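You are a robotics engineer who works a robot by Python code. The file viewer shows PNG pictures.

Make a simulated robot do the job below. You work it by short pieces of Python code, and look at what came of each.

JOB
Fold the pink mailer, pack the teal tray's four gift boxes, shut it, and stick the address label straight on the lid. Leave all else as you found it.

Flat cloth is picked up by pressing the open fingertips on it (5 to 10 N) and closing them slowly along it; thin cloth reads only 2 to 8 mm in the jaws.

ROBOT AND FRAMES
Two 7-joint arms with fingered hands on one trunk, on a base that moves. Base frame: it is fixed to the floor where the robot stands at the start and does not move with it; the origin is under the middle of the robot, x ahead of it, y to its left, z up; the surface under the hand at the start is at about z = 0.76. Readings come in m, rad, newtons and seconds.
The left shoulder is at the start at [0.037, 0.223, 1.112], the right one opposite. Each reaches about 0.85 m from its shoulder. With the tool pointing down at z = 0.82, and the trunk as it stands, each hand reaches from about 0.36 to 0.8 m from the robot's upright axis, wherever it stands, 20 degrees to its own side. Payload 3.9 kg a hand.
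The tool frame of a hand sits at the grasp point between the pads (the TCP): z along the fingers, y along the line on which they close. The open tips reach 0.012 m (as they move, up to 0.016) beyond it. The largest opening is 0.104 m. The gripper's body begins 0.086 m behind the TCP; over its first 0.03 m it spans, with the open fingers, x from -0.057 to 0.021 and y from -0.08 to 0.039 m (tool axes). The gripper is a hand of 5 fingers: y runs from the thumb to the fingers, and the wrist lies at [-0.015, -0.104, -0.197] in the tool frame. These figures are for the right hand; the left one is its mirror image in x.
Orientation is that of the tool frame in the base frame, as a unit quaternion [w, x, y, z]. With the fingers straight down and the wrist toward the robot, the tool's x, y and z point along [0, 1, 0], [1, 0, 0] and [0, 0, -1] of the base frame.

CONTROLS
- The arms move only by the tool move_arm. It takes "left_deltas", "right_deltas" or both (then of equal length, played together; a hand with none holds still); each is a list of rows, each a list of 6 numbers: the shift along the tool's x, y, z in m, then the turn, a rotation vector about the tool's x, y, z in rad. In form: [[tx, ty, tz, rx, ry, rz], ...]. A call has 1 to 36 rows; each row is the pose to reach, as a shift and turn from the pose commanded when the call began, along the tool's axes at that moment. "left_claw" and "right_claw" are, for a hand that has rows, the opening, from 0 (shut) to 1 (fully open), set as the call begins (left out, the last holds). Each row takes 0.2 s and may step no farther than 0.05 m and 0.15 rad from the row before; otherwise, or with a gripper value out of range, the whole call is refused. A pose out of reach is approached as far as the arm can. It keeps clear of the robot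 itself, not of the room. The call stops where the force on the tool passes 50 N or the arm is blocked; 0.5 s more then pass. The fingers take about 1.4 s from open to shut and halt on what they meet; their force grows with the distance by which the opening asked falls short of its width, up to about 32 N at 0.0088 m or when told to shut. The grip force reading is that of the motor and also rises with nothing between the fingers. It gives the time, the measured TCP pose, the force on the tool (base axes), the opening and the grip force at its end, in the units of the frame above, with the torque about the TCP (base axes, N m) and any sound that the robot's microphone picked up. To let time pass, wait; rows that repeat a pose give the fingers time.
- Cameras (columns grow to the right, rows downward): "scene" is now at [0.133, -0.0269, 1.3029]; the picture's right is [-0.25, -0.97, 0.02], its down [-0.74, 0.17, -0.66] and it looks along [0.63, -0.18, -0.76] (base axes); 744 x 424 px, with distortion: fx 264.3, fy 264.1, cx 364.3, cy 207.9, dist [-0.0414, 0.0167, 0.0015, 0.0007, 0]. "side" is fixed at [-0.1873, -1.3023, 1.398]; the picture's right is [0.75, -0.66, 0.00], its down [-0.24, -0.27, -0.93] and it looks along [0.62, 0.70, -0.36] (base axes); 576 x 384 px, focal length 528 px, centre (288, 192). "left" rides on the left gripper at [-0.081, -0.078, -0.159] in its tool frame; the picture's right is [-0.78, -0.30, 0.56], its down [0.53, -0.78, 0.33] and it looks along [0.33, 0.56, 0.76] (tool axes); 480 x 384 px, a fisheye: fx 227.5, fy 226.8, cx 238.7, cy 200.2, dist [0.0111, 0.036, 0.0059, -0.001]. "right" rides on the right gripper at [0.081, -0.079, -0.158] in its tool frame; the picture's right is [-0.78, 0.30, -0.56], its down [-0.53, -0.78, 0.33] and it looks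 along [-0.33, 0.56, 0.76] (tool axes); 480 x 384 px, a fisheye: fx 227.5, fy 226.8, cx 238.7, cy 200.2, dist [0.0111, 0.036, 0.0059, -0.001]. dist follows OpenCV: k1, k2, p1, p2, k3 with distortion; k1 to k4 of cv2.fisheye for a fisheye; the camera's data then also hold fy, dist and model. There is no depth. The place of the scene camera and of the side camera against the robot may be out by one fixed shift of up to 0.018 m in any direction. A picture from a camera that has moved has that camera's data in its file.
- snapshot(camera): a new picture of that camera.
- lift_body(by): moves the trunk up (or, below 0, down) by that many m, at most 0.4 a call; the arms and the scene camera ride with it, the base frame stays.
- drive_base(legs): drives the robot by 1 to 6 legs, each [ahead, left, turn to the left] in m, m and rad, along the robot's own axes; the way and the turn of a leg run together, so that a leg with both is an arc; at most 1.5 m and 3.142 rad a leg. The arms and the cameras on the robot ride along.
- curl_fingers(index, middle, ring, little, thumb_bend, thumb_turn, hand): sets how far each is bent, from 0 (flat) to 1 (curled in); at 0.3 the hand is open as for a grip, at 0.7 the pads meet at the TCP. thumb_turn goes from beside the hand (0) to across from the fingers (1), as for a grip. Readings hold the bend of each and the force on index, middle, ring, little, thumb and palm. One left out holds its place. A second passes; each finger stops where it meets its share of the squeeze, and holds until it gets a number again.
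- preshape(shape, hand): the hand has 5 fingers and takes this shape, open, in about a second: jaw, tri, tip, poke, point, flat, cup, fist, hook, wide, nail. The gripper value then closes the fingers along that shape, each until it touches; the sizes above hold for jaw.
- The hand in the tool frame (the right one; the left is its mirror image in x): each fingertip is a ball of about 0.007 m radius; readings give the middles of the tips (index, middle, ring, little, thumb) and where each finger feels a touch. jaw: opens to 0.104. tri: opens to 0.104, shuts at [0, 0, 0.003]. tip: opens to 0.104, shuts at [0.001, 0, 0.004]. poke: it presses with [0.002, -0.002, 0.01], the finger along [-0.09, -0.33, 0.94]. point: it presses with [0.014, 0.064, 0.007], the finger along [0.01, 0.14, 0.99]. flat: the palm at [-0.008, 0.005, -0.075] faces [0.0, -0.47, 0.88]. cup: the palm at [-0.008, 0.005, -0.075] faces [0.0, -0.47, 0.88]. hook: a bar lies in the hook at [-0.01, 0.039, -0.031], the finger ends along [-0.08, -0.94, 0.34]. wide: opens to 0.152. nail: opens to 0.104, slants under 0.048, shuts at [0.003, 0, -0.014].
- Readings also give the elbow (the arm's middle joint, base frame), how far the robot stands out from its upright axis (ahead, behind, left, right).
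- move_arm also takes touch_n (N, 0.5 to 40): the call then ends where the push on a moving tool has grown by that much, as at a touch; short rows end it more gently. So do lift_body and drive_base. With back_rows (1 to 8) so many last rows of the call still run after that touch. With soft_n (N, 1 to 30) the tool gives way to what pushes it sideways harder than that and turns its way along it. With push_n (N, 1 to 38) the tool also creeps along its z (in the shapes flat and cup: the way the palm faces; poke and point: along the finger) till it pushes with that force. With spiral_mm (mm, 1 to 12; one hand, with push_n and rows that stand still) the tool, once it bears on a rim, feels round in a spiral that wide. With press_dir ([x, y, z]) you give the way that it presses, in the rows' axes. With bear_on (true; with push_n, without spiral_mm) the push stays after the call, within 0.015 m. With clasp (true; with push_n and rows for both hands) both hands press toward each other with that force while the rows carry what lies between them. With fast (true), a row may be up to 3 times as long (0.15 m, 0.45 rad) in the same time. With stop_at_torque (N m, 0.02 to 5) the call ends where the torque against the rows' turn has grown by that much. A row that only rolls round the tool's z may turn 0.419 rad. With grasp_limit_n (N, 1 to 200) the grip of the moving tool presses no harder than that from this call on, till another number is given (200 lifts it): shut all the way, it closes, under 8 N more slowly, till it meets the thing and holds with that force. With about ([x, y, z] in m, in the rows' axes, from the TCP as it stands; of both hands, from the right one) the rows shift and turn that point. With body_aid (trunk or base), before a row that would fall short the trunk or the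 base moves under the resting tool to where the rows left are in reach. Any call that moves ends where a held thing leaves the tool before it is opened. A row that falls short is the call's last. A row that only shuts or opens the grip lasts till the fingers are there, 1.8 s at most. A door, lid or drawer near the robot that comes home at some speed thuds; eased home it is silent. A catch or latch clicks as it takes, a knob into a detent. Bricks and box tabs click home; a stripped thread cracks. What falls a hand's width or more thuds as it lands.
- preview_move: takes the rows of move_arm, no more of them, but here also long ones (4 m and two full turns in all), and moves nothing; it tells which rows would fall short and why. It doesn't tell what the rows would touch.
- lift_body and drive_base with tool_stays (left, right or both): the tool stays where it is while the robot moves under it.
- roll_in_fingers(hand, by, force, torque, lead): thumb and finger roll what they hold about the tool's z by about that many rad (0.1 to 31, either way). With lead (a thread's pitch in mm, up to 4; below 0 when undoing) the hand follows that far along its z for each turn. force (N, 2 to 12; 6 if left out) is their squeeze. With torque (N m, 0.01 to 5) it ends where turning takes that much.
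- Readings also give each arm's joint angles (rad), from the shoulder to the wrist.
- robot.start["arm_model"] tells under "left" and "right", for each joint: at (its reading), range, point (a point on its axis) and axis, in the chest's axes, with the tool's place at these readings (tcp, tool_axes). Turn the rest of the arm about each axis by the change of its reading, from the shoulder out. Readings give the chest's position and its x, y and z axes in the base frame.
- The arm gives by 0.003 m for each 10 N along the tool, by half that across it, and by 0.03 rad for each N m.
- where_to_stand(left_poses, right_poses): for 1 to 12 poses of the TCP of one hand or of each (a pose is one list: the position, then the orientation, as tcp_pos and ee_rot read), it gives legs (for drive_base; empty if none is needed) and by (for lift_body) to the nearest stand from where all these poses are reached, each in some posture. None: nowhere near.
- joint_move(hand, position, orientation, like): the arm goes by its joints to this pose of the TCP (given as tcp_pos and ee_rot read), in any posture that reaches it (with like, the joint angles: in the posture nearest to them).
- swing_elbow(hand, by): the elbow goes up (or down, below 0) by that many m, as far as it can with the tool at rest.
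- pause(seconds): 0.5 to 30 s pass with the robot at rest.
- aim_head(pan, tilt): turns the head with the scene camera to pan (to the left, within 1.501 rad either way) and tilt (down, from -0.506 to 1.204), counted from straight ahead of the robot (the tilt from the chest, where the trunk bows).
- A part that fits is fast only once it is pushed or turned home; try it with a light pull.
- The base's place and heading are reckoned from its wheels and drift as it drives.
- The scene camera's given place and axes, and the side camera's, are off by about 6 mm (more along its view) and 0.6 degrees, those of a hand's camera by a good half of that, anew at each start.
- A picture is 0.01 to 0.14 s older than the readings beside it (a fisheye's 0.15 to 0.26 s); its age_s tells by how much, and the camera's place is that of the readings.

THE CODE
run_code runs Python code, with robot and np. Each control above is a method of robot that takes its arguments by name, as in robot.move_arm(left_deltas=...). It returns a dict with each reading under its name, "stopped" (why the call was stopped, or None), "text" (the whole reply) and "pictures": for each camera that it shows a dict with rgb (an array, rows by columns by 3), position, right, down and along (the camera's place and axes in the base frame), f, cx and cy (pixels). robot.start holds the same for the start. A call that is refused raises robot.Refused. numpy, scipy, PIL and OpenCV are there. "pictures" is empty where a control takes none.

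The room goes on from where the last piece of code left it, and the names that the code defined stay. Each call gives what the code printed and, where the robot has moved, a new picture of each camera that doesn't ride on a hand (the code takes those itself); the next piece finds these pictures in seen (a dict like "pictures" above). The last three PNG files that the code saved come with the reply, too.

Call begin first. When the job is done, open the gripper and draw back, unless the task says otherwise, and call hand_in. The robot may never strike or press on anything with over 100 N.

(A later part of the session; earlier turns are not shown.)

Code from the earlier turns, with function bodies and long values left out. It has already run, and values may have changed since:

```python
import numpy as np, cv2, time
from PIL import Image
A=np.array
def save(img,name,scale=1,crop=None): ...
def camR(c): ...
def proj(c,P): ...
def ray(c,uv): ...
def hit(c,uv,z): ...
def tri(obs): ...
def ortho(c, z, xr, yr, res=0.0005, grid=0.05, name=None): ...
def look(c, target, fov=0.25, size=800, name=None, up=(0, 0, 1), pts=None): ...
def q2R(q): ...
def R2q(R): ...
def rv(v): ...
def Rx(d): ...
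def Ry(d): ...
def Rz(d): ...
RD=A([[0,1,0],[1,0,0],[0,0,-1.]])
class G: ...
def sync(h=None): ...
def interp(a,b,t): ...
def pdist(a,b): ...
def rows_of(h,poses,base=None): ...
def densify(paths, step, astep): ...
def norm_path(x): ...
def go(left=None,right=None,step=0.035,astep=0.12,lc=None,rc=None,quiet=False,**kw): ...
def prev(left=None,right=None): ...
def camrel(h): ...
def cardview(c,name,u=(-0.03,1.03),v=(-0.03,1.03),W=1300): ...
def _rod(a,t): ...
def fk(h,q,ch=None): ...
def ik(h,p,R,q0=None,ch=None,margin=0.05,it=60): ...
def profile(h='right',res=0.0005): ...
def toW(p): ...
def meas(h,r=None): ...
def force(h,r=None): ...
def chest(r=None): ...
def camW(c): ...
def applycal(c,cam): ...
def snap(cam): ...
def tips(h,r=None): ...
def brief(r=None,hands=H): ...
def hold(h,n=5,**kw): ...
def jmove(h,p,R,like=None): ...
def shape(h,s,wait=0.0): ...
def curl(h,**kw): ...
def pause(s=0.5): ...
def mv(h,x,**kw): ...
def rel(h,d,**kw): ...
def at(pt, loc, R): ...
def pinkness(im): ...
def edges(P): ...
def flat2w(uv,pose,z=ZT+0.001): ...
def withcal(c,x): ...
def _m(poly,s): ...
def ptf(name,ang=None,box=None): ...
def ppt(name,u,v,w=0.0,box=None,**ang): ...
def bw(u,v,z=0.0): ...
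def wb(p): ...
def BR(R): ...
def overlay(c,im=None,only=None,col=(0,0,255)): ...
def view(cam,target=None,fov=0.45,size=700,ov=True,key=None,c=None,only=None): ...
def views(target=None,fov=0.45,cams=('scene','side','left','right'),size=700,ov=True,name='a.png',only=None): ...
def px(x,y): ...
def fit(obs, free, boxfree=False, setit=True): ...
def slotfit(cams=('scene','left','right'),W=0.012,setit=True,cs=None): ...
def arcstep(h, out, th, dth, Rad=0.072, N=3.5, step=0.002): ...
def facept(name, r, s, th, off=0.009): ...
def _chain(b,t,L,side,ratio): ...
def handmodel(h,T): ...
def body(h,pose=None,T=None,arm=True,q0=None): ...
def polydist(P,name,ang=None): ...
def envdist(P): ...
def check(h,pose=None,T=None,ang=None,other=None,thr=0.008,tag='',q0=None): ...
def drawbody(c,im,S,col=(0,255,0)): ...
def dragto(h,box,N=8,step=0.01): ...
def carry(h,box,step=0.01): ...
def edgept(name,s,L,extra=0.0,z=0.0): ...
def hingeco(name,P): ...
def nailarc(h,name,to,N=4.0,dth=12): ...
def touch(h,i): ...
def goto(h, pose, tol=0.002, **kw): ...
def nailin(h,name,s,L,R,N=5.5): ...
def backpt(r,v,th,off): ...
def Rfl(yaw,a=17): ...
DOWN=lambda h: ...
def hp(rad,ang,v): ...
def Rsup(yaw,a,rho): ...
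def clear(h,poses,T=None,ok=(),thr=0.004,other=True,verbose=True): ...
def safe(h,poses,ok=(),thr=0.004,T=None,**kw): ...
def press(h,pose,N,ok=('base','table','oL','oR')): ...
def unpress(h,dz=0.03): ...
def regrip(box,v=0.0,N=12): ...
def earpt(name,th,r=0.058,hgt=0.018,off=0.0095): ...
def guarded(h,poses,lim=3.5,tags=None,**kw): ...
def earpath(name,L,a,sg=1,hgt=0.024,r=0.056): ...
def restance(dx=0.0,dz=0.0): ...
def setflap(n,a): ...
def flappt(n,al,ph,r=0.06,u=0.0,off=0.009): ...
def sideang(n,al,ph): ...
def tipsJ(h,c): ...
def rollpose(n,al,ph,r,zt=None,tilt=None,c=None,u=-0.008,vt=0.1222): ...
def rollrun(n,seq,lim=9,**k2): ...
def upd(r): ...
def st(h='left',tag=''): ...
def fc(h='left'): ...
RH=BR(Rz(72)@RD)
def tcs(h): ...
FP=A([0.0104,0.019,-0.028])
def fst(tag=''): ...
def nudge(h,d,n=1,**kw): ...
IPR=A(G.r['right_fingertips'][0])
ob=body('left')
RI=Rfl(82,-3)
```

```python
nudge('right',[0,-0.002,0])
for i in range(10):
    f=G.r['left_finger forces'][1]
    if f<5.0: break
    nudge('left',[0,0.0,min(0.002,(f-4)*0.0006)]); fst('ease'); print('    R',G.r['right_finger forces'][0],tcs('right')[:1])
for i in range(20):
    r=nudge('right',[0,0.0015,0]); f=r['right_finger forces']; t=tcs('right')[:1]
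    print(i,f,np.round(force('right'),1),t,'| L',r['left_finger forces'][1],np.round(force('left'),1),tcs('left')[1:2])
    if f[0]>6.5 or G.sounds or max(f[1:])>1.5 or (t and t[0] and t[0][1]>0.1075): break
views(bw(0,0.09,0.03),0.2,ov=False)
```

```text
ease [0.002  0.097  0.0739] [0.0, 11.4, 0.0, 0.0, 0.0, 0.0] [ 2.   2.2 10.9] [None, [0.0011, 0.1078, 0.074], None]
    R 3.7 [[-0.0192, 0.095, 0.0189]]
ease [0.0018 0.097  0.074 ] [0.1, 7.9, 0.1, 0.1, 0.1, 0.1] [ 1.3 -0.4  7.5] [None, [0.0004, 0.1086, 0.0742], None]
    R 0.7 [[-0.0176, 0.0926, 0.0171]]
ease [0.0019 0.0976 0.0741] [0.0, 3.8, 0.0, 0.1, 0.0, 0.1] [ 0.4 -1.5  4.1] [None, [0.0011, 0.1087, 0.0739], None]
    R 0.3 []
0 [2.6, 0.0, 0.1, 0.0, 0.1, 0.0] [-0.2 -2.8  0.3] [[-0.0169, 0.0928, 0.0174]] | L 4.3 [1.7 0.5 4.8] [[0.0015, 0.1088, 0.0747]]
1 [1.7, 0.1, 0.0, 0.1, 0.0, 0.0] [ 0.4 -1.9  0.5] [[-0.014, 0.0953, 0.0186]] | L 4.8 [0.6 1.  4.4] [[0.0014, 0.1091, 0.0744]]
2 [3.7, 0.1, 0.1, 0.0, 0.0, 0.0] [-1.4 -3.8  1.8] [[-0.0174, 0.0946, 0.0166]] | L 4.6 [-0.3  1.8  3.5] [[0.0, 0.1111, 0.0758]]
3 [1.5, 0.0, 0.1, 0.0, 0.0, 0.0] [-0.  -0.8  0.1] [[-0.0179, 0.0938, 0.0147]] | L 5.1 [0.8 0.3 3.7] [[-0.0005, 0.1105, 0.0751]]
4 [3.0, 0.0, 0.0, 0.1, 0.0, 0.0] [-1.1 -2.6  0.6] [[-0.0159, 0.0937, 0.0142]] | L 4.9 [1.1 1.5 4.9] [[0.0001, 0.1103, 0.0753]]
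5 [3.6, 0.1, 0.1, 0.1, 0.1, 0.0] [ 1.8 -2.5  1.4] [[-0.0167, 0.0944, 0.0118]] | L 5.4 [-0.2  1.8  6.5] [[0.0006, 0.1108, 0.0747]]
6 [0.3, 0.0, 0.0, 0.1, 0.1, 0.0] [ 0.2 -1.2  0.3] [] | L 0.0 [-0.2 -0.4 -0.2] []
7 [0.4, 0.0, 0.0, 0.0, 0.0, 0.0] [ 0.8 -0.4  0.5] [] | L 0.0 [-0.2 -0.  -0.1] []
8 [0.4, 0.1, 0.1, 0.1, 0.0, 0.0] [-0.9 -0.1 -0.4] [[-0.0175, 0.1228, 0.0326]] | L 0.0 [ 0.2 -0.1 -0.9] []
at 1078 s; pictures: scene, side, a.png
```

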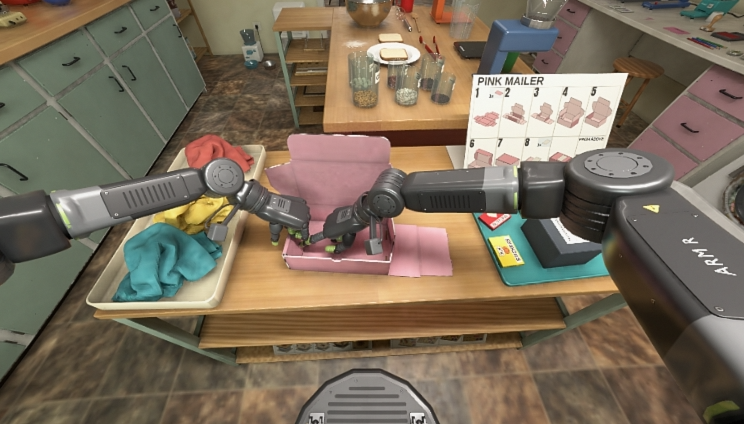

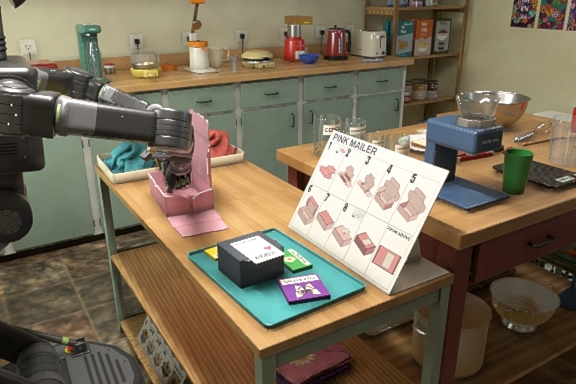

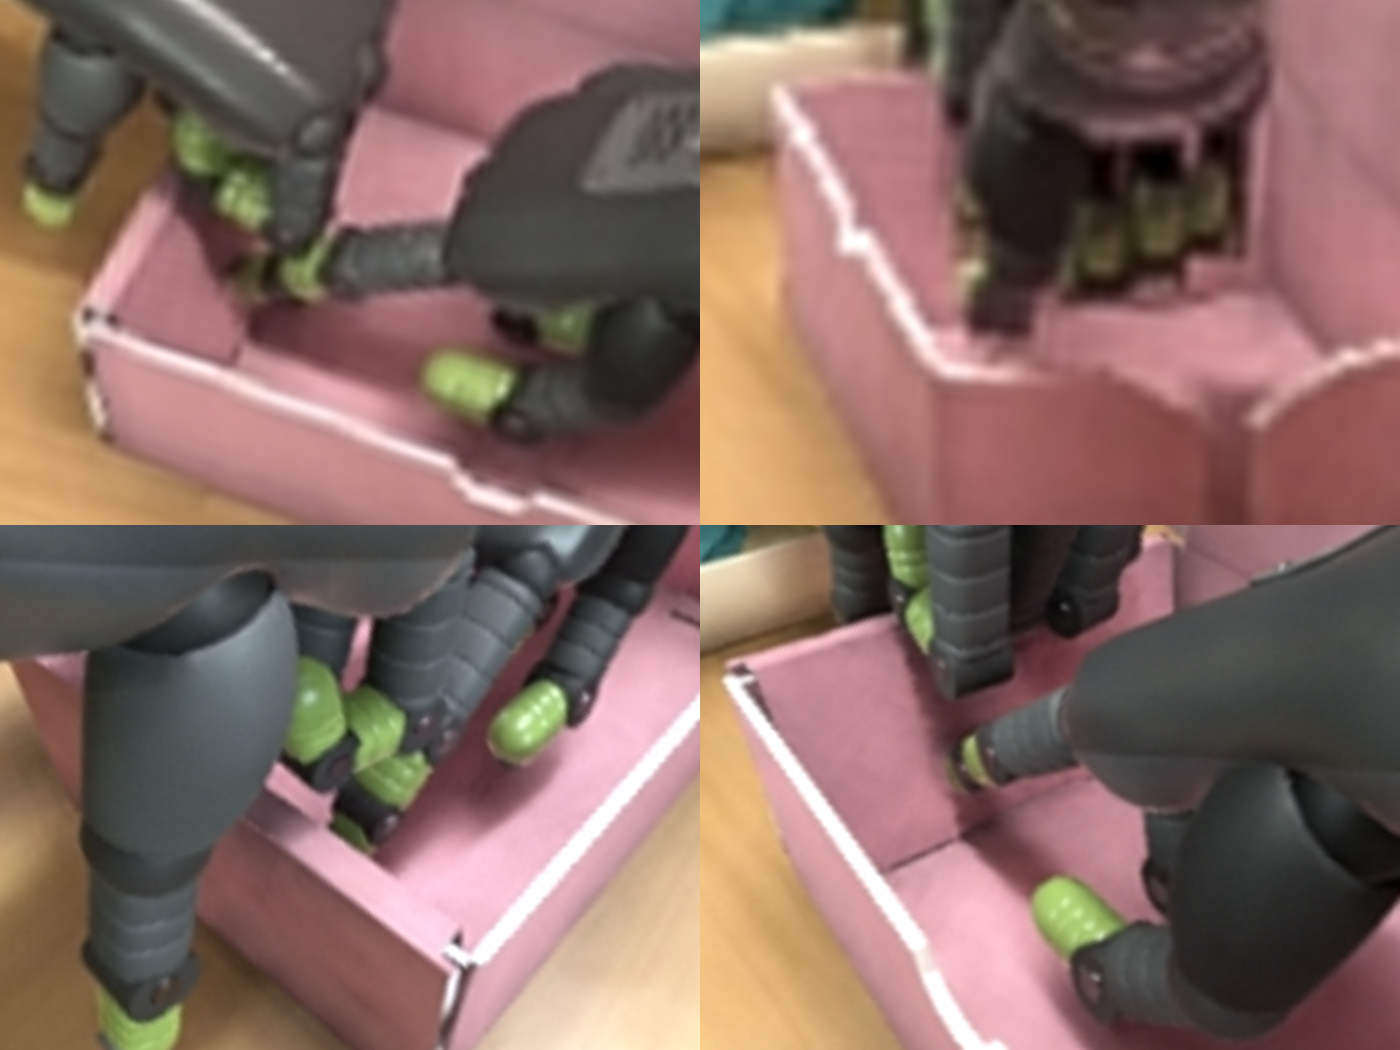

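```python
nudge('right',[0,-0.035,0.004],5)
sync('left'); nudge('left',[0,0,0.06],6); st()
G.box+=A([0,0.024,-0.04])
nudge('right',[-0.005,-0.03,0.11],8); st('right')
views(bw(0,0.03,0.04),0.4)
```

```text
w 0.0653 [0.0, 0.0, 0.1, 0.0, 0.0, 0.0] [-0.4  0.3  0.4] tcp [-0.0078  0.1169  0.1016] [] None
 w 0.0501 [0.1, 0.0, 0.0, 0.1, 0.0, 0.0] [ 0.  -0.2 -0.4] tcp [-0.0169 -0.0746  0.1276] [] None
at 1084 s; pictures: scene, side, a.png
```

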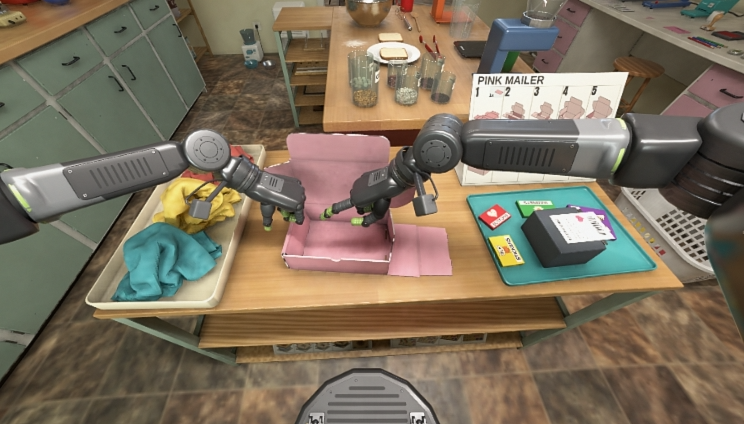

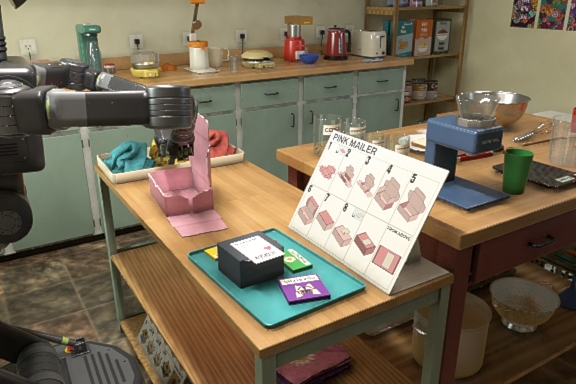

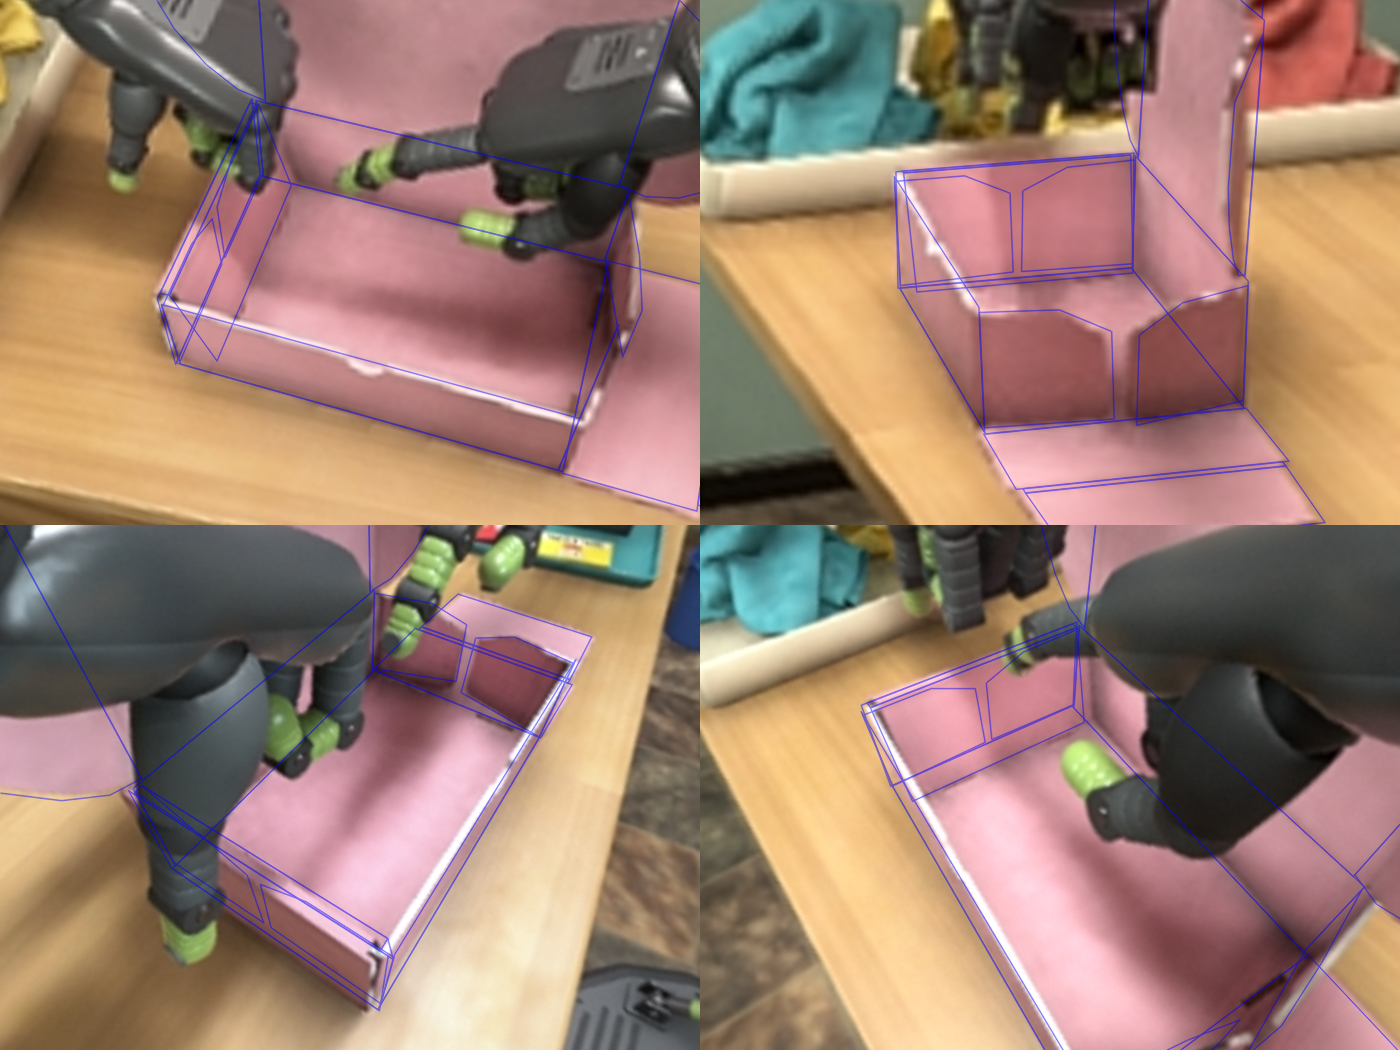

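```python
G.box=A([0.501,0.0705,-0.04]); G.ang.update(lid=2,B=89,eBR=75)
safe('right',(bw(-0.05,-0.13,0.17),Rfl(70,0)),ok=('dR',))
RP=Rfl(-90,0)
safe('left',(bw(-0.012,0.115,0.14),RP))
shape('left','jaw',1.0); hold('left',4,left_claw=0.45)
safe('left',[(bw(-0.012,0.104,0.11),RP)])
ok=guarded('left',[(bw(-0.012,0.104,z),RP) for z in (0.07,0.045,0.022)],lim=2,step=0.01)
if ok:
    for c_,v in ((0.3,0.106),(0.22,0.108),(0.15,0.110),(0.0,0.111)):
        r=mv('left',[(bw(-0.012,v,0.022),RP)]*4,quiet=True,lc=c_,grasp_limit_n=14); st(tag=c_)
views(bw(0,0.09,0.03),0.2,ov=False)
```

```text
0 [0.0, 0.1, 0.0, 0.1, 0.1, 0.0] [-1.  -0.5  0.7] []
1 [0.1, 0.1, 0.0, 0.0, 0.0, 0.1] [ 0.7 -0.8 -1.4] []
2 [0.0, 0.1, 0.0, 0.1, 0.1, 0.0] [-0.1  0.2 -0.3] []
0.3 w 0.0307 [0.0, 0.0, 0.0, 0.1, 0.1, 0.1] [ 0.4  0.1 -0.1] tcp [-0.0109  0.1069  0.0219] [] None
0.22 w 0.0216 [2.9, 0.7, 0.9, 0.1, 4.6, 0.1] [-0.5 -1.2 -0.5] tcp [-0.009   0.1102  0.0231] [0.0106, 0.0099, 0.0096, None, -0.0056] None
0.15 w 0.0146 [2.6, 0.7, 0.3, 0.5, 3.7, 0.0] [-0.7 -0.1 -0.1] tcp [-0.0115  0.1105  0.0212] [0.0084, 0.008, None, 0.0073, -0.0045] None
0.0 w 0.0135 [5.3, 2.0, 0.5, 0.6, 8.3, 0.1] [-0.8 -0.6 -0.4] tcp [-0.0116  0.1115  0.0217] [0.0063, 0.0059, 0.0062, 0.0048, -0.0025] None
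at 1102 s; pictures: scene, side, a.png
```

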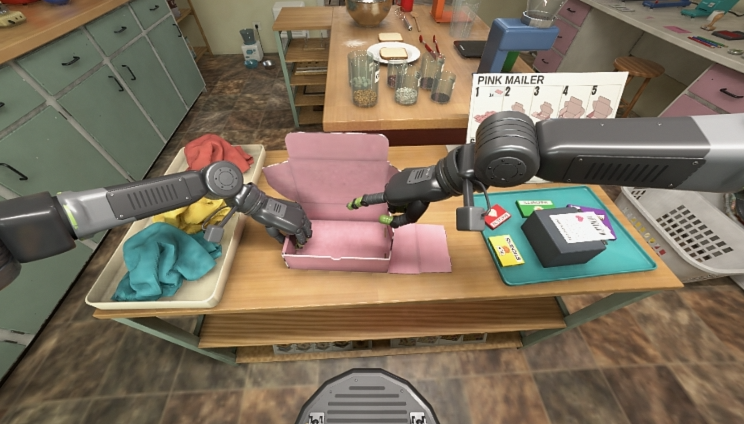

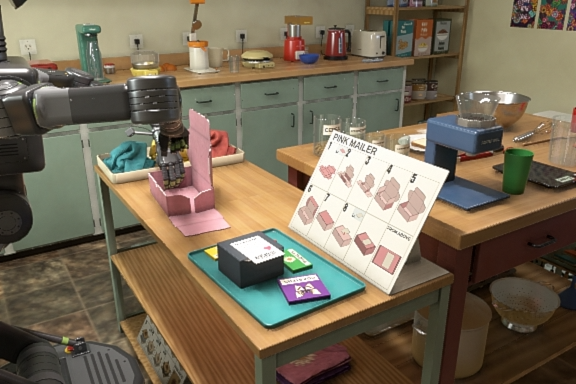

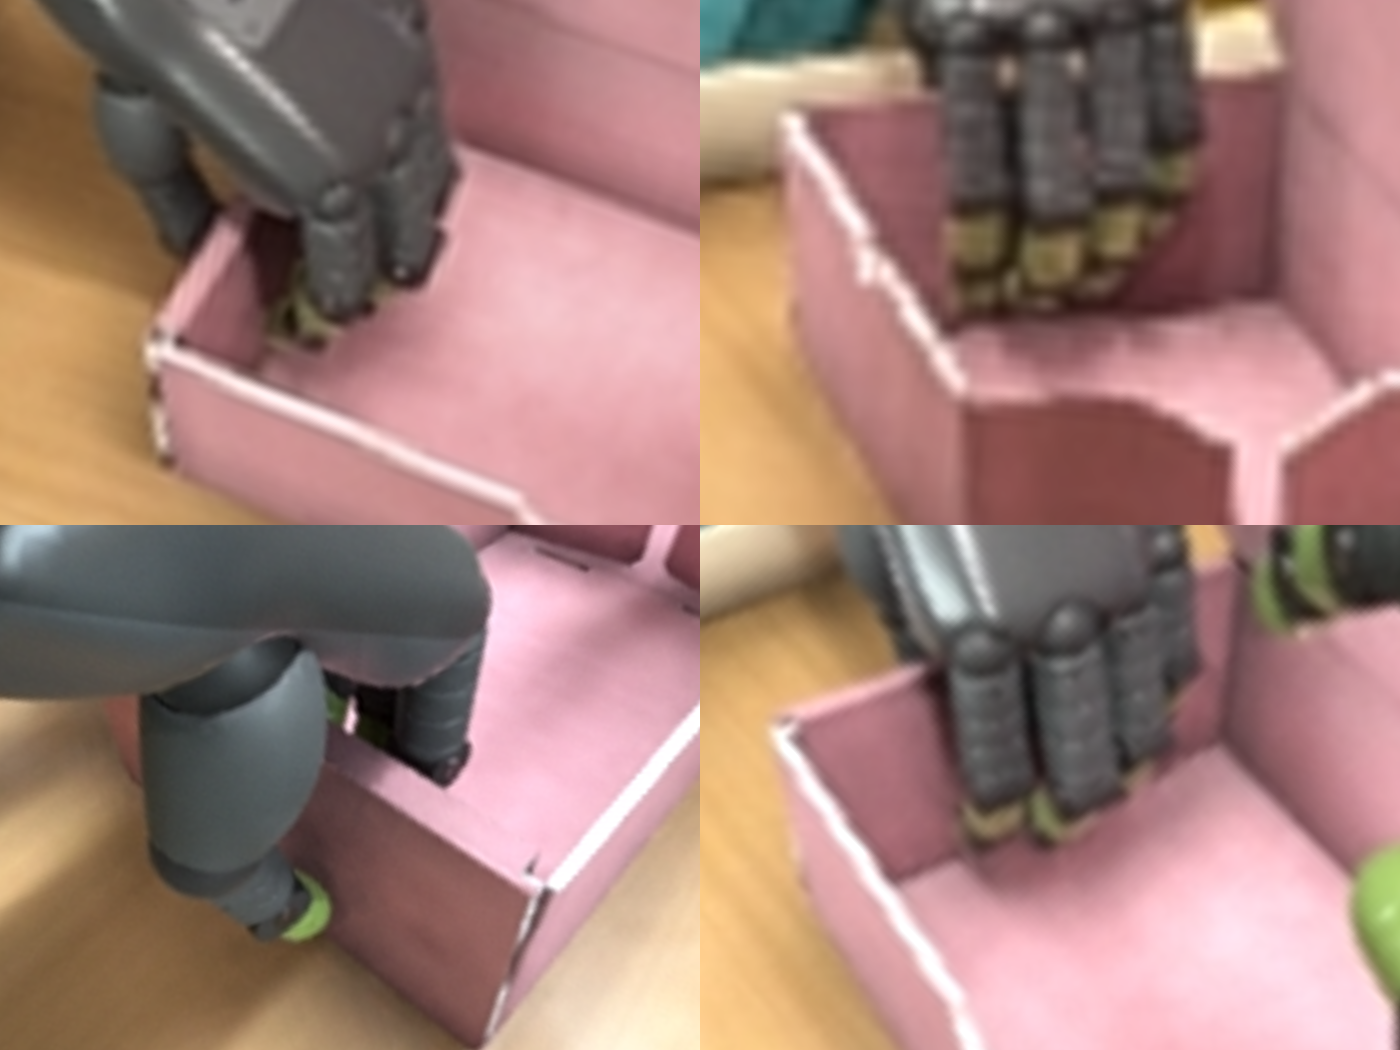

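```python
r=hold('left',5,left_claw=0.0,grasp_limit_n=20); st(tag='sq')
for c_ in (0.22,0.34):
    r=hold('left',4,left_claw=c_); st(tag=c_)
views(bw(0,0.09,0.03),0.2,ov=False)
```

```text
sq w 0.0094 [10.1, 3.7, 1.4, 0.5, 15.6, 0.0] [0.3 0.4 0.4] tcp [-0.0115  0.1113  0.0218] [0.0056, 0.0059, 0.0064, 0.0052, -0.0034] None
0.22 w 0.0249 [0.0, 0.0, 0.1, 0.0, 0.1, 0.1] [ 0.3 -1.4 -0.4] tcp [-0.0115  0.1115  0.0219] [] None
0.34 w 0.0362 [0.0, 0.0, 0.0, 0.0, 0.0, 0.0] [ 0.7 -1.3 -0.2] tcp [-0.0115  0.1114  0.0219] [] None
at 1106 s; pictures: scene, side, a.png
```

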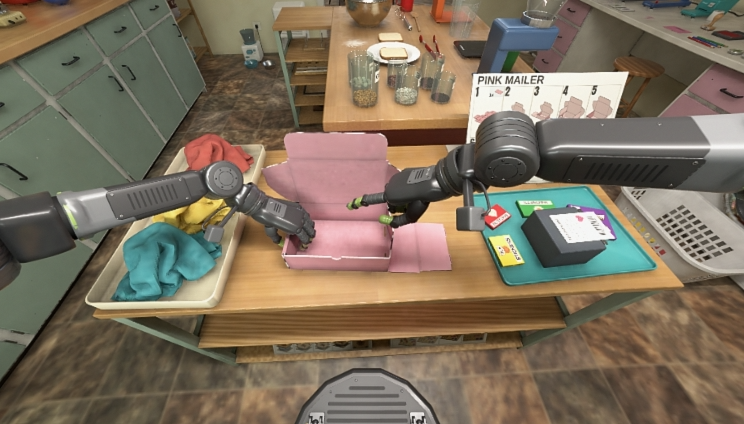

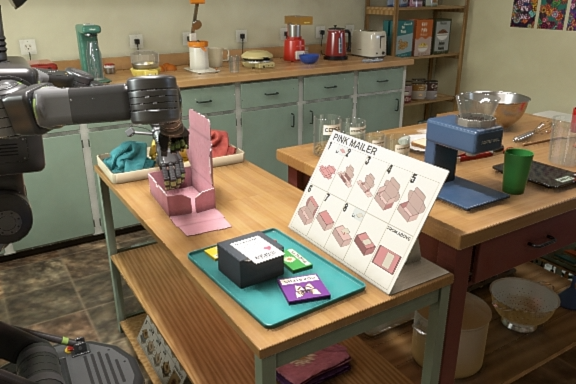

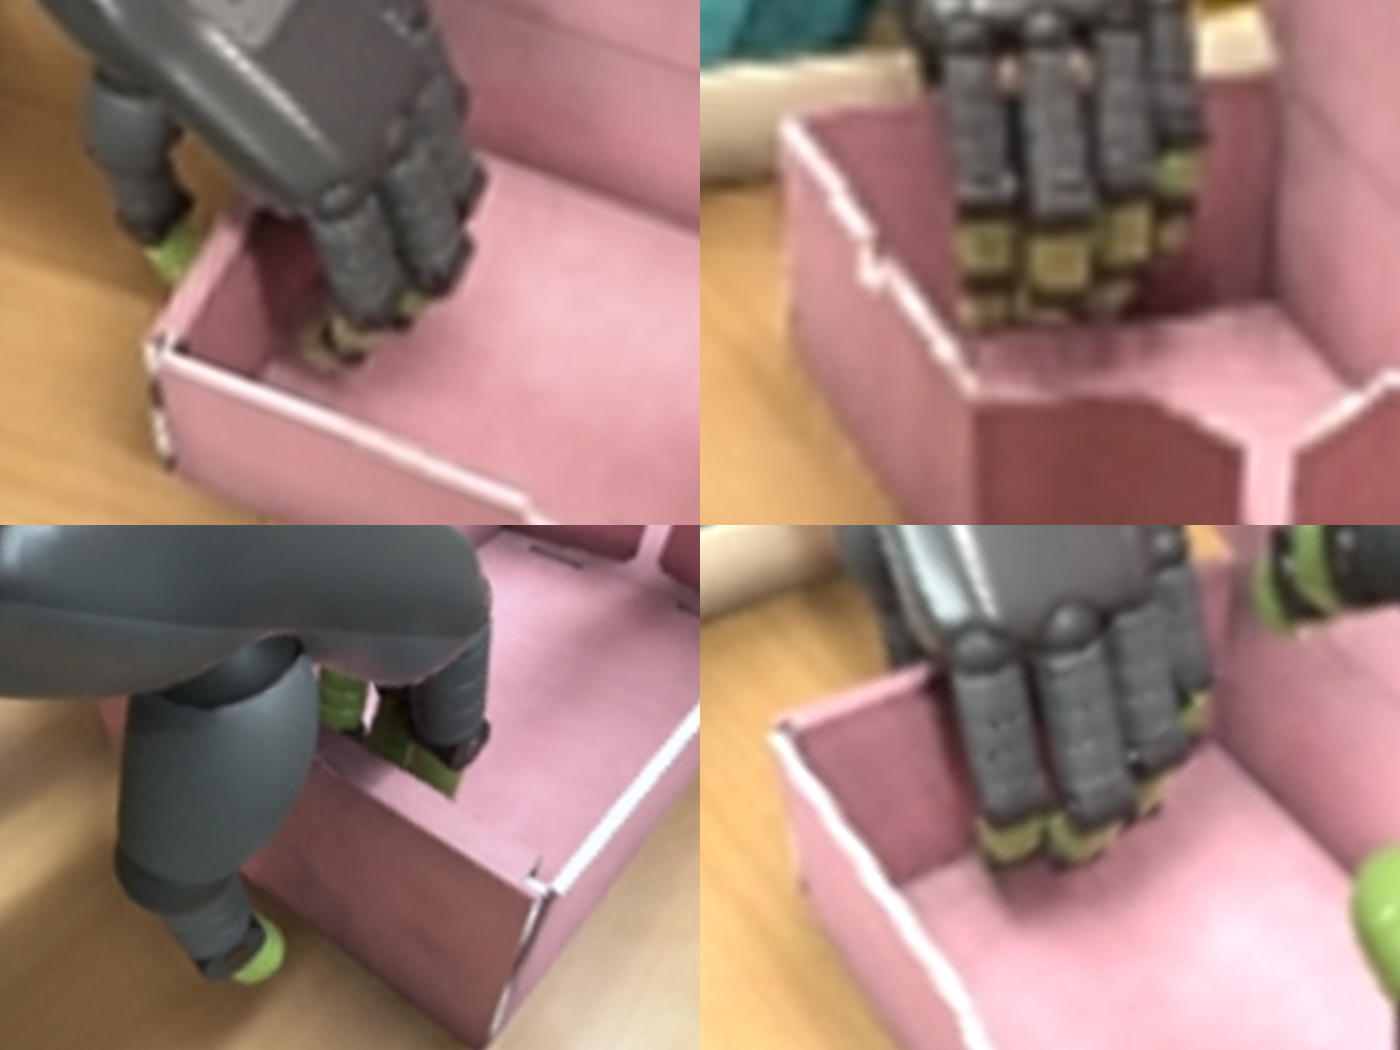

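```python
G.ang.update(sideang('L',90,180))
ok=guarded('left',[(bw(-0.012,0.111,z),RP) for z in (0.06,0.11)],lim=2,step=0.012)
safe('left',(bw(-0.03,0.17,0.17),RP))
curl('right',index=1.0); pause(1.0)
Rc=Rfl(80,10)
safe('right',[(bw(-0.0,-0.02,0.13),Rc),(bw(0.0,0.03,0.06),Rc)],ok=('dR',))
c=snap('right'); print(wb(c['position']))
ims=[view('right',bw(0,0.107,0.02),0.16,c=c,ov=False),view('right',bw(-0.038,0.107,0.005),0.06,c=c,ov=False),view('scene',bw(0,0.107,0.02),0.2,ov=False),view('side',bw(0,0.107,0.02),0.2,ov=False)]
Image.fromarray(np.vstack([np.hstack(ims[:2]),np.hstack(ims[2:])])).save('a.png')
```

```text
0 [0.0, 0.0, 0.0, 0.0, 0.0, 0.0] [ 0.5 -0.3  0.4] []
1 [0.0, 0.1, 0.0, 0.0, 0.0, 0.1] [ 0.2 -0.4 -0.2] []
[-0.0995 -0.0575  0.201 ]
at 1115 s; pictures: scene, side, a.png
```

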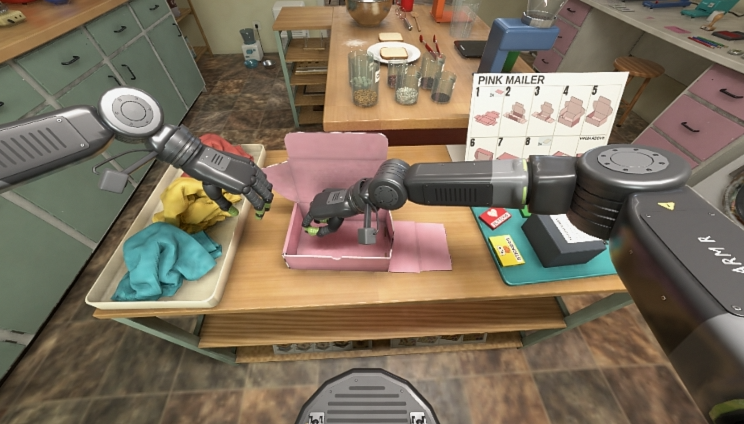

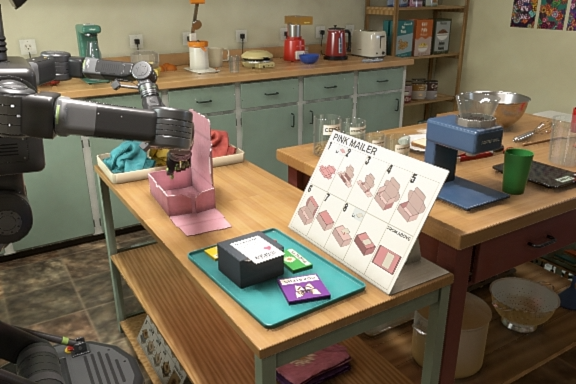

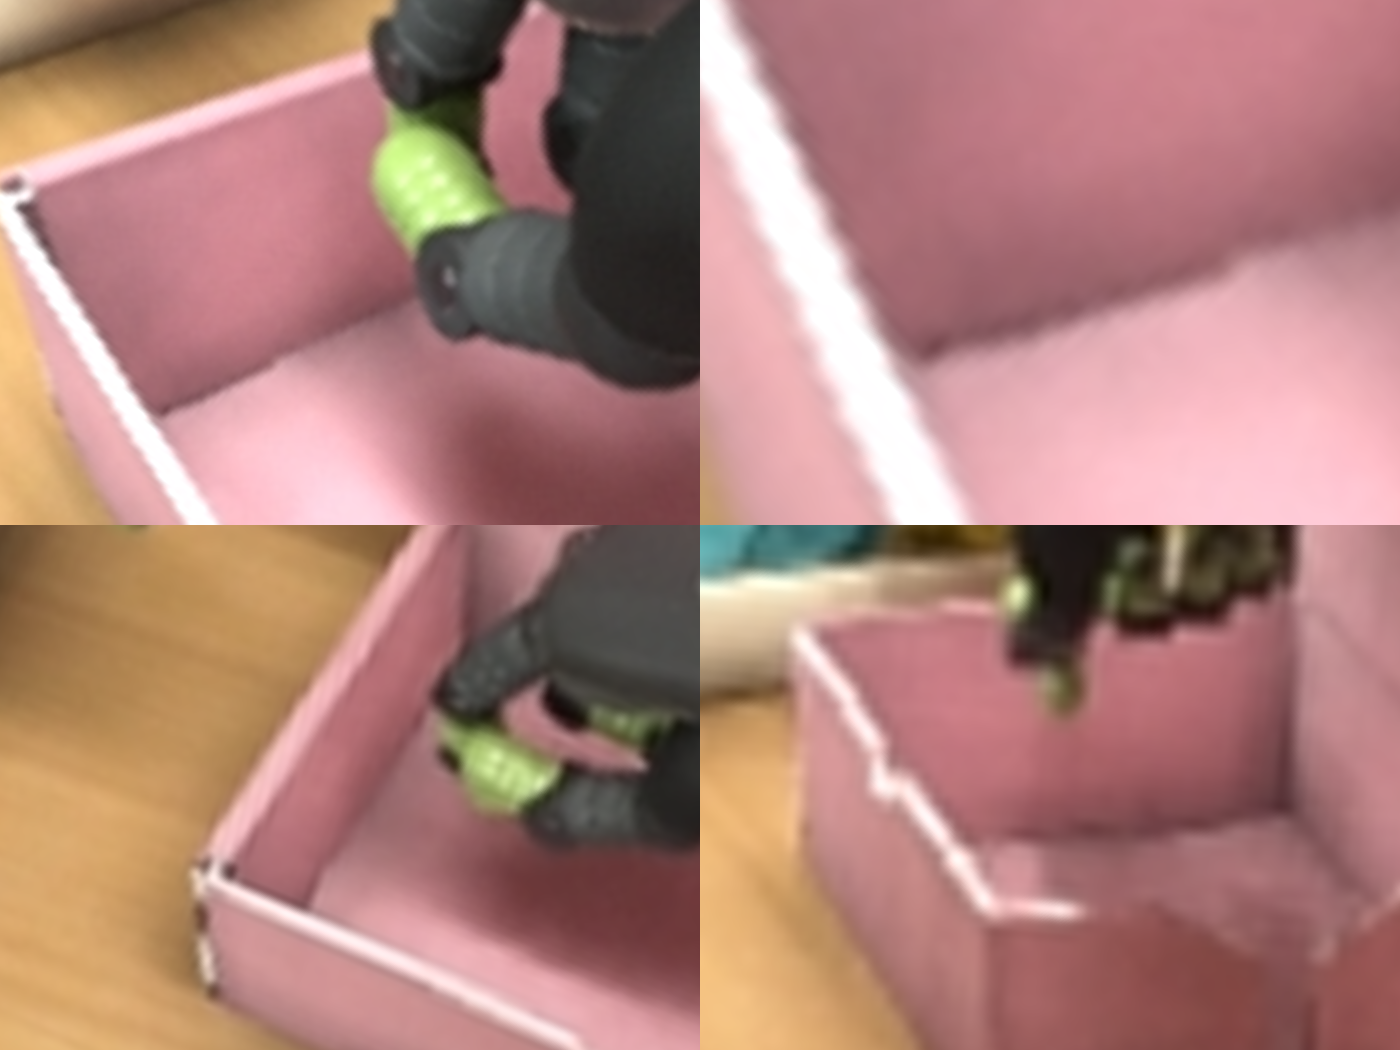

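```python
fit([('base',-0.0725,0.1135,212,990)],[],boxfree=False) if False else None
safe('right',[(bw(-0.02,-0.03,0.13),RH:=BR(Rz(72)@RD))],ok=('dR',))
shape('right','jaw',1.0); hold('right',4,right_claw=0.45)
views(bw(0,0.0,0.04),0.4)
shape('left','fist',1.0); curl('left',thumb_bend=0.3,thumb_turn=1.0); pause(0.8)
```

```text
at 1125 s; pictures: scene, side, a.png
```

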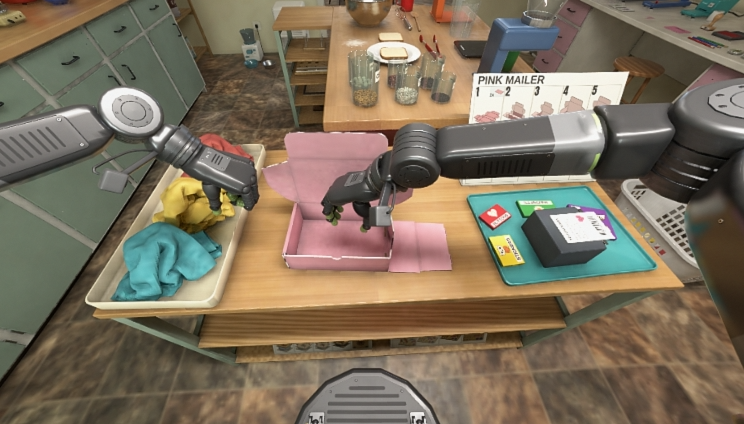

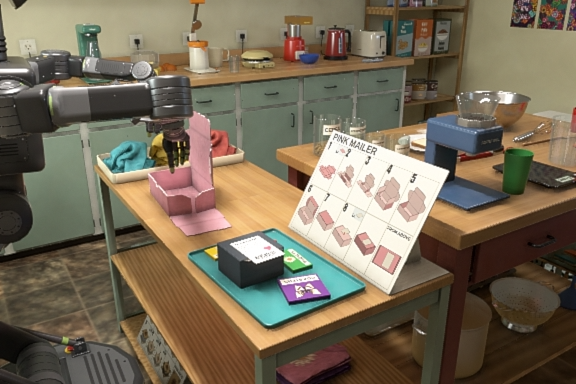

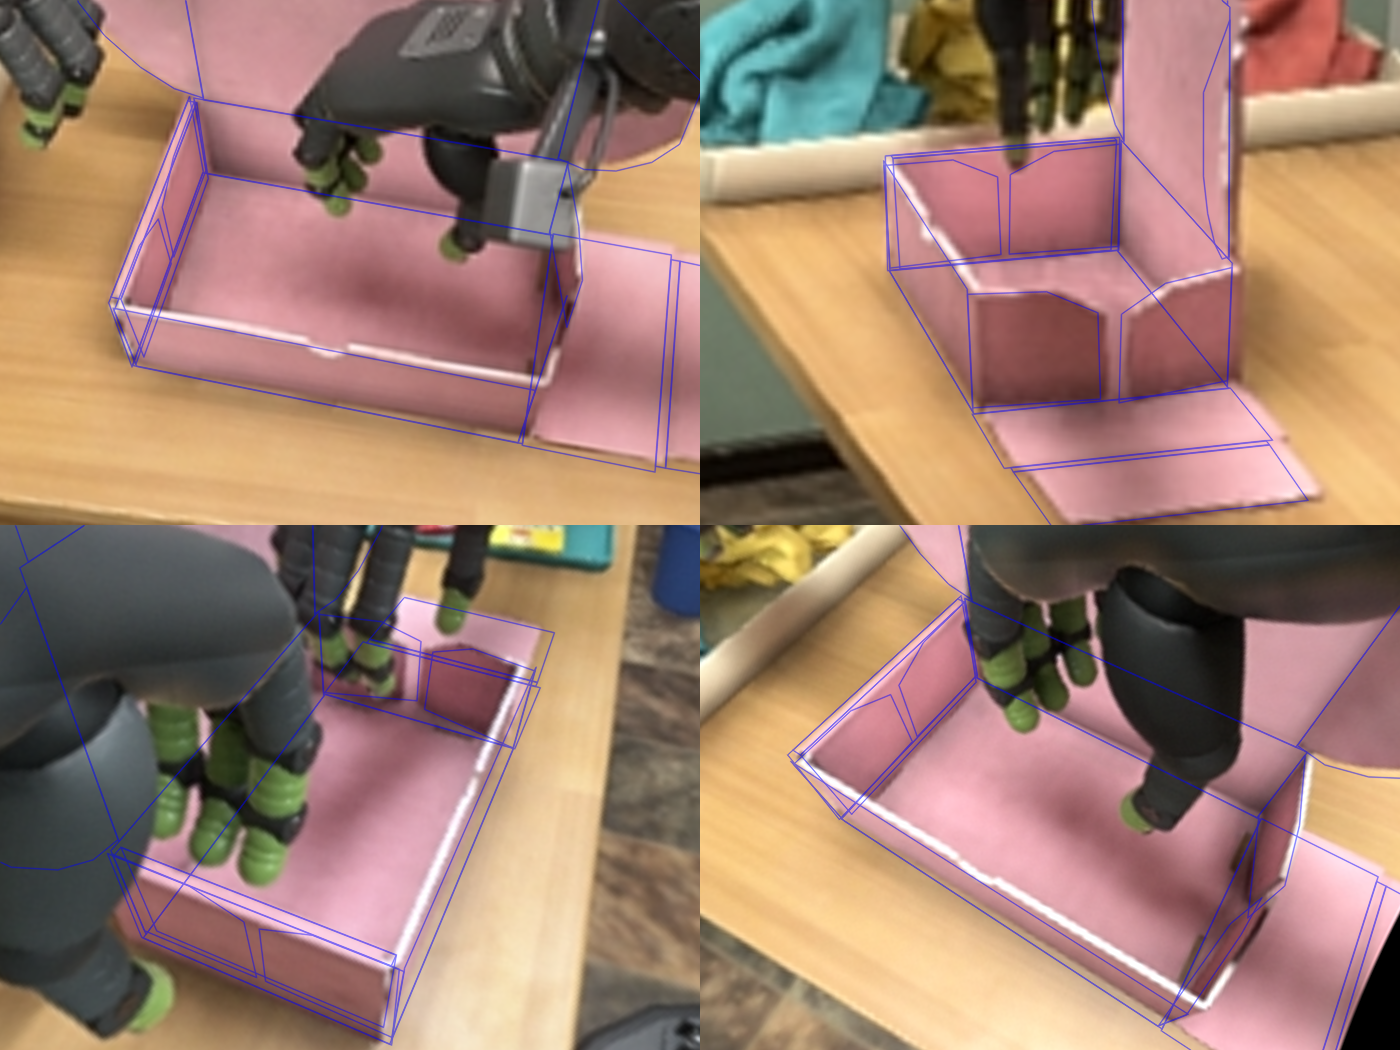

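```python
fit([('base',-0.0725,0.1145,133,364),('base',-0.0725,-0.112,527,435),('oR',-0.0725,-0.1865,660,460),('oR',0.0725,-0.1865,673,245),('base',-0.0725,0.1145,384,1038),('base',-0.0725,0.1145,843,820),('base',-0.0725,-0.112,1169,1017),('iR',0.066,-0.2625,1323,495),('iR',-0.066,-0.2625,547,629)],[],boxfree=True)
RH=BR(Rz(72)@RD)
press('right',(bw(-0.012,-0.045,0.0145),RH),14)
def fistpress(h,s,Fmax=25,v=0.112,fy=1.0):
    global FP
    FP=A([0.0104*s,0.020,-0.028]); R=Rfl(-90*s,2)
    safe(h,[at(bw(0.0,s*v,0.12),FP,R),at(bw(0.0,s*v,0.087),FP,R)],ok=('dR','dL'),thr=0.001)
    def show(tag): print(tag,np.round(wb(meas(h)[0]+meas(h)[1]@FP),4),G.r[h+'_finger forces'],np.round(force(h),1),tcs(h)[:3])
    for i in range(8):
        r=nudge(h,[0,0,-0.002])
        if max(r[h+'_finger forces'])>2.0: break
    show('touch'); hist=[]
    for i in range(14):
        dy=float(np.clip((force(h)[1]-fy*s)*0.0004,-0.001,0.001)); r=nudge(h,[0,dy,-0.002]); hist.append(dy); show(i)
        if r['stopped'] or force(h)[2]>Fmax: break
    pause(2.0)
    for dy in hist[::-1]: nudge(h,[0,-dy,0.002])
    show('back'); nudge(h,[0,0,0.008],6); nudge(h,[0,0,0.04],3)
fistpress('left',1,24)
views(bw(0,0.09,0.03),0.2,ov=False)
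```

```text
fit {} [ 0.5056  0.069  -0.0249] res [ 2.5 -1.4 -2.1 -0.1 -0.1 -0.  -1.  -0.3  2.6  1.4  0.9 -3.2 -1.3  3.   0.9  3.4 -2.7 -0.6]
t=1129.6 stopped=None
 right p=[0.4942 0.0249 0.7749] F=[-1.2 -2.1 14.2] w=0.0482 ff=[2.1, 1.5, 0.1, 0.1, 10.4, 0.0]
  left_mean force: [-0.12, -0.03, -0.11] | right_mean force: [-1.2, -0.69, 12.21] | right_still pressing with: 14 | right_touch: [[0.01, 0.0317, 0.0121], [-0.0075, 0.029, 0.012], -, -, [0.0044, -0.0357, 0.0114]]
  ** heard: click, click
touch [-0.0001  0.1132  0.0802] [0.0, 2.4, 0.0, 0.0, 0.0, 0.0] [0.1 0.1 2.3] [None, [-0.0007, 0.1095, 0.075], None]
0 [-0.0002  0.1128  0.08  ] [0.0, 3.8, 0.1, 0.1, 0.1, 0.0] [0.8 0.3 3.9] [None, [-0.0001, 0.1104, 0.0752], None]
1 [-0.0001  0.1128  0.0799] [0.0, 7.2, 0.1, 0.0, 0.0, 0.1] [-1.   0.8  7.5] [None, [-0.0005, 0.111, 0.0764], None]
2 [0.0007 0.1111 0.0781] [0.0, 10.7, 0.0, 0.0, 0.1, 0.0] [-1.3  0.6 10.8] [None, [0.0005, 0.1103, 0.0742], None]
3 [0.0008 0.1108 0.078 ] [0.1, 13.0, 0.0, 0.0, 0.1, 0.0] [-0.9  0.7 13.2] [None, [0.0011, 0.1093, 0.0737], None]
4 [0.0002 0.1098 0.0786] [0.1, 16.3, 0.0, 0.0, 0.0, 0.0] [-3.1  1.2 16.9] [None, [-0.0005, 0.1093, 0.075], None]
5 [0.0007 0.1103 0.0781] [0.0, 19.9, 0.1, 0.1, 0.1, 0.1] [-2.8  0.9 19.4] [None, [0.0001, 0.11, 0.0743], None]
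6 [0.0004 0.108  0.0767] [0.1, 22.9, 0.0, 0.0, 0.1, 0.0] [-3.8 -0.6 22.2] [None, [-0.0002, 0.109, 0.0732], None]
7 [0.0016 0.1084 0.0768] [0.0, 24.5, 0.0, 0.1, 0.0, 0.0] [-4.3  0.8 24.1] [None, [0.0012, 0.1111, 0.0739], None]
back [0.0012 0.113  0.0791] [0.0, 0.1, 0.0, 0.0, 0.0, 0.0] [-0.  -0.4 -0.1] []
at 1149 s; pictures: scene, side, a.png
```

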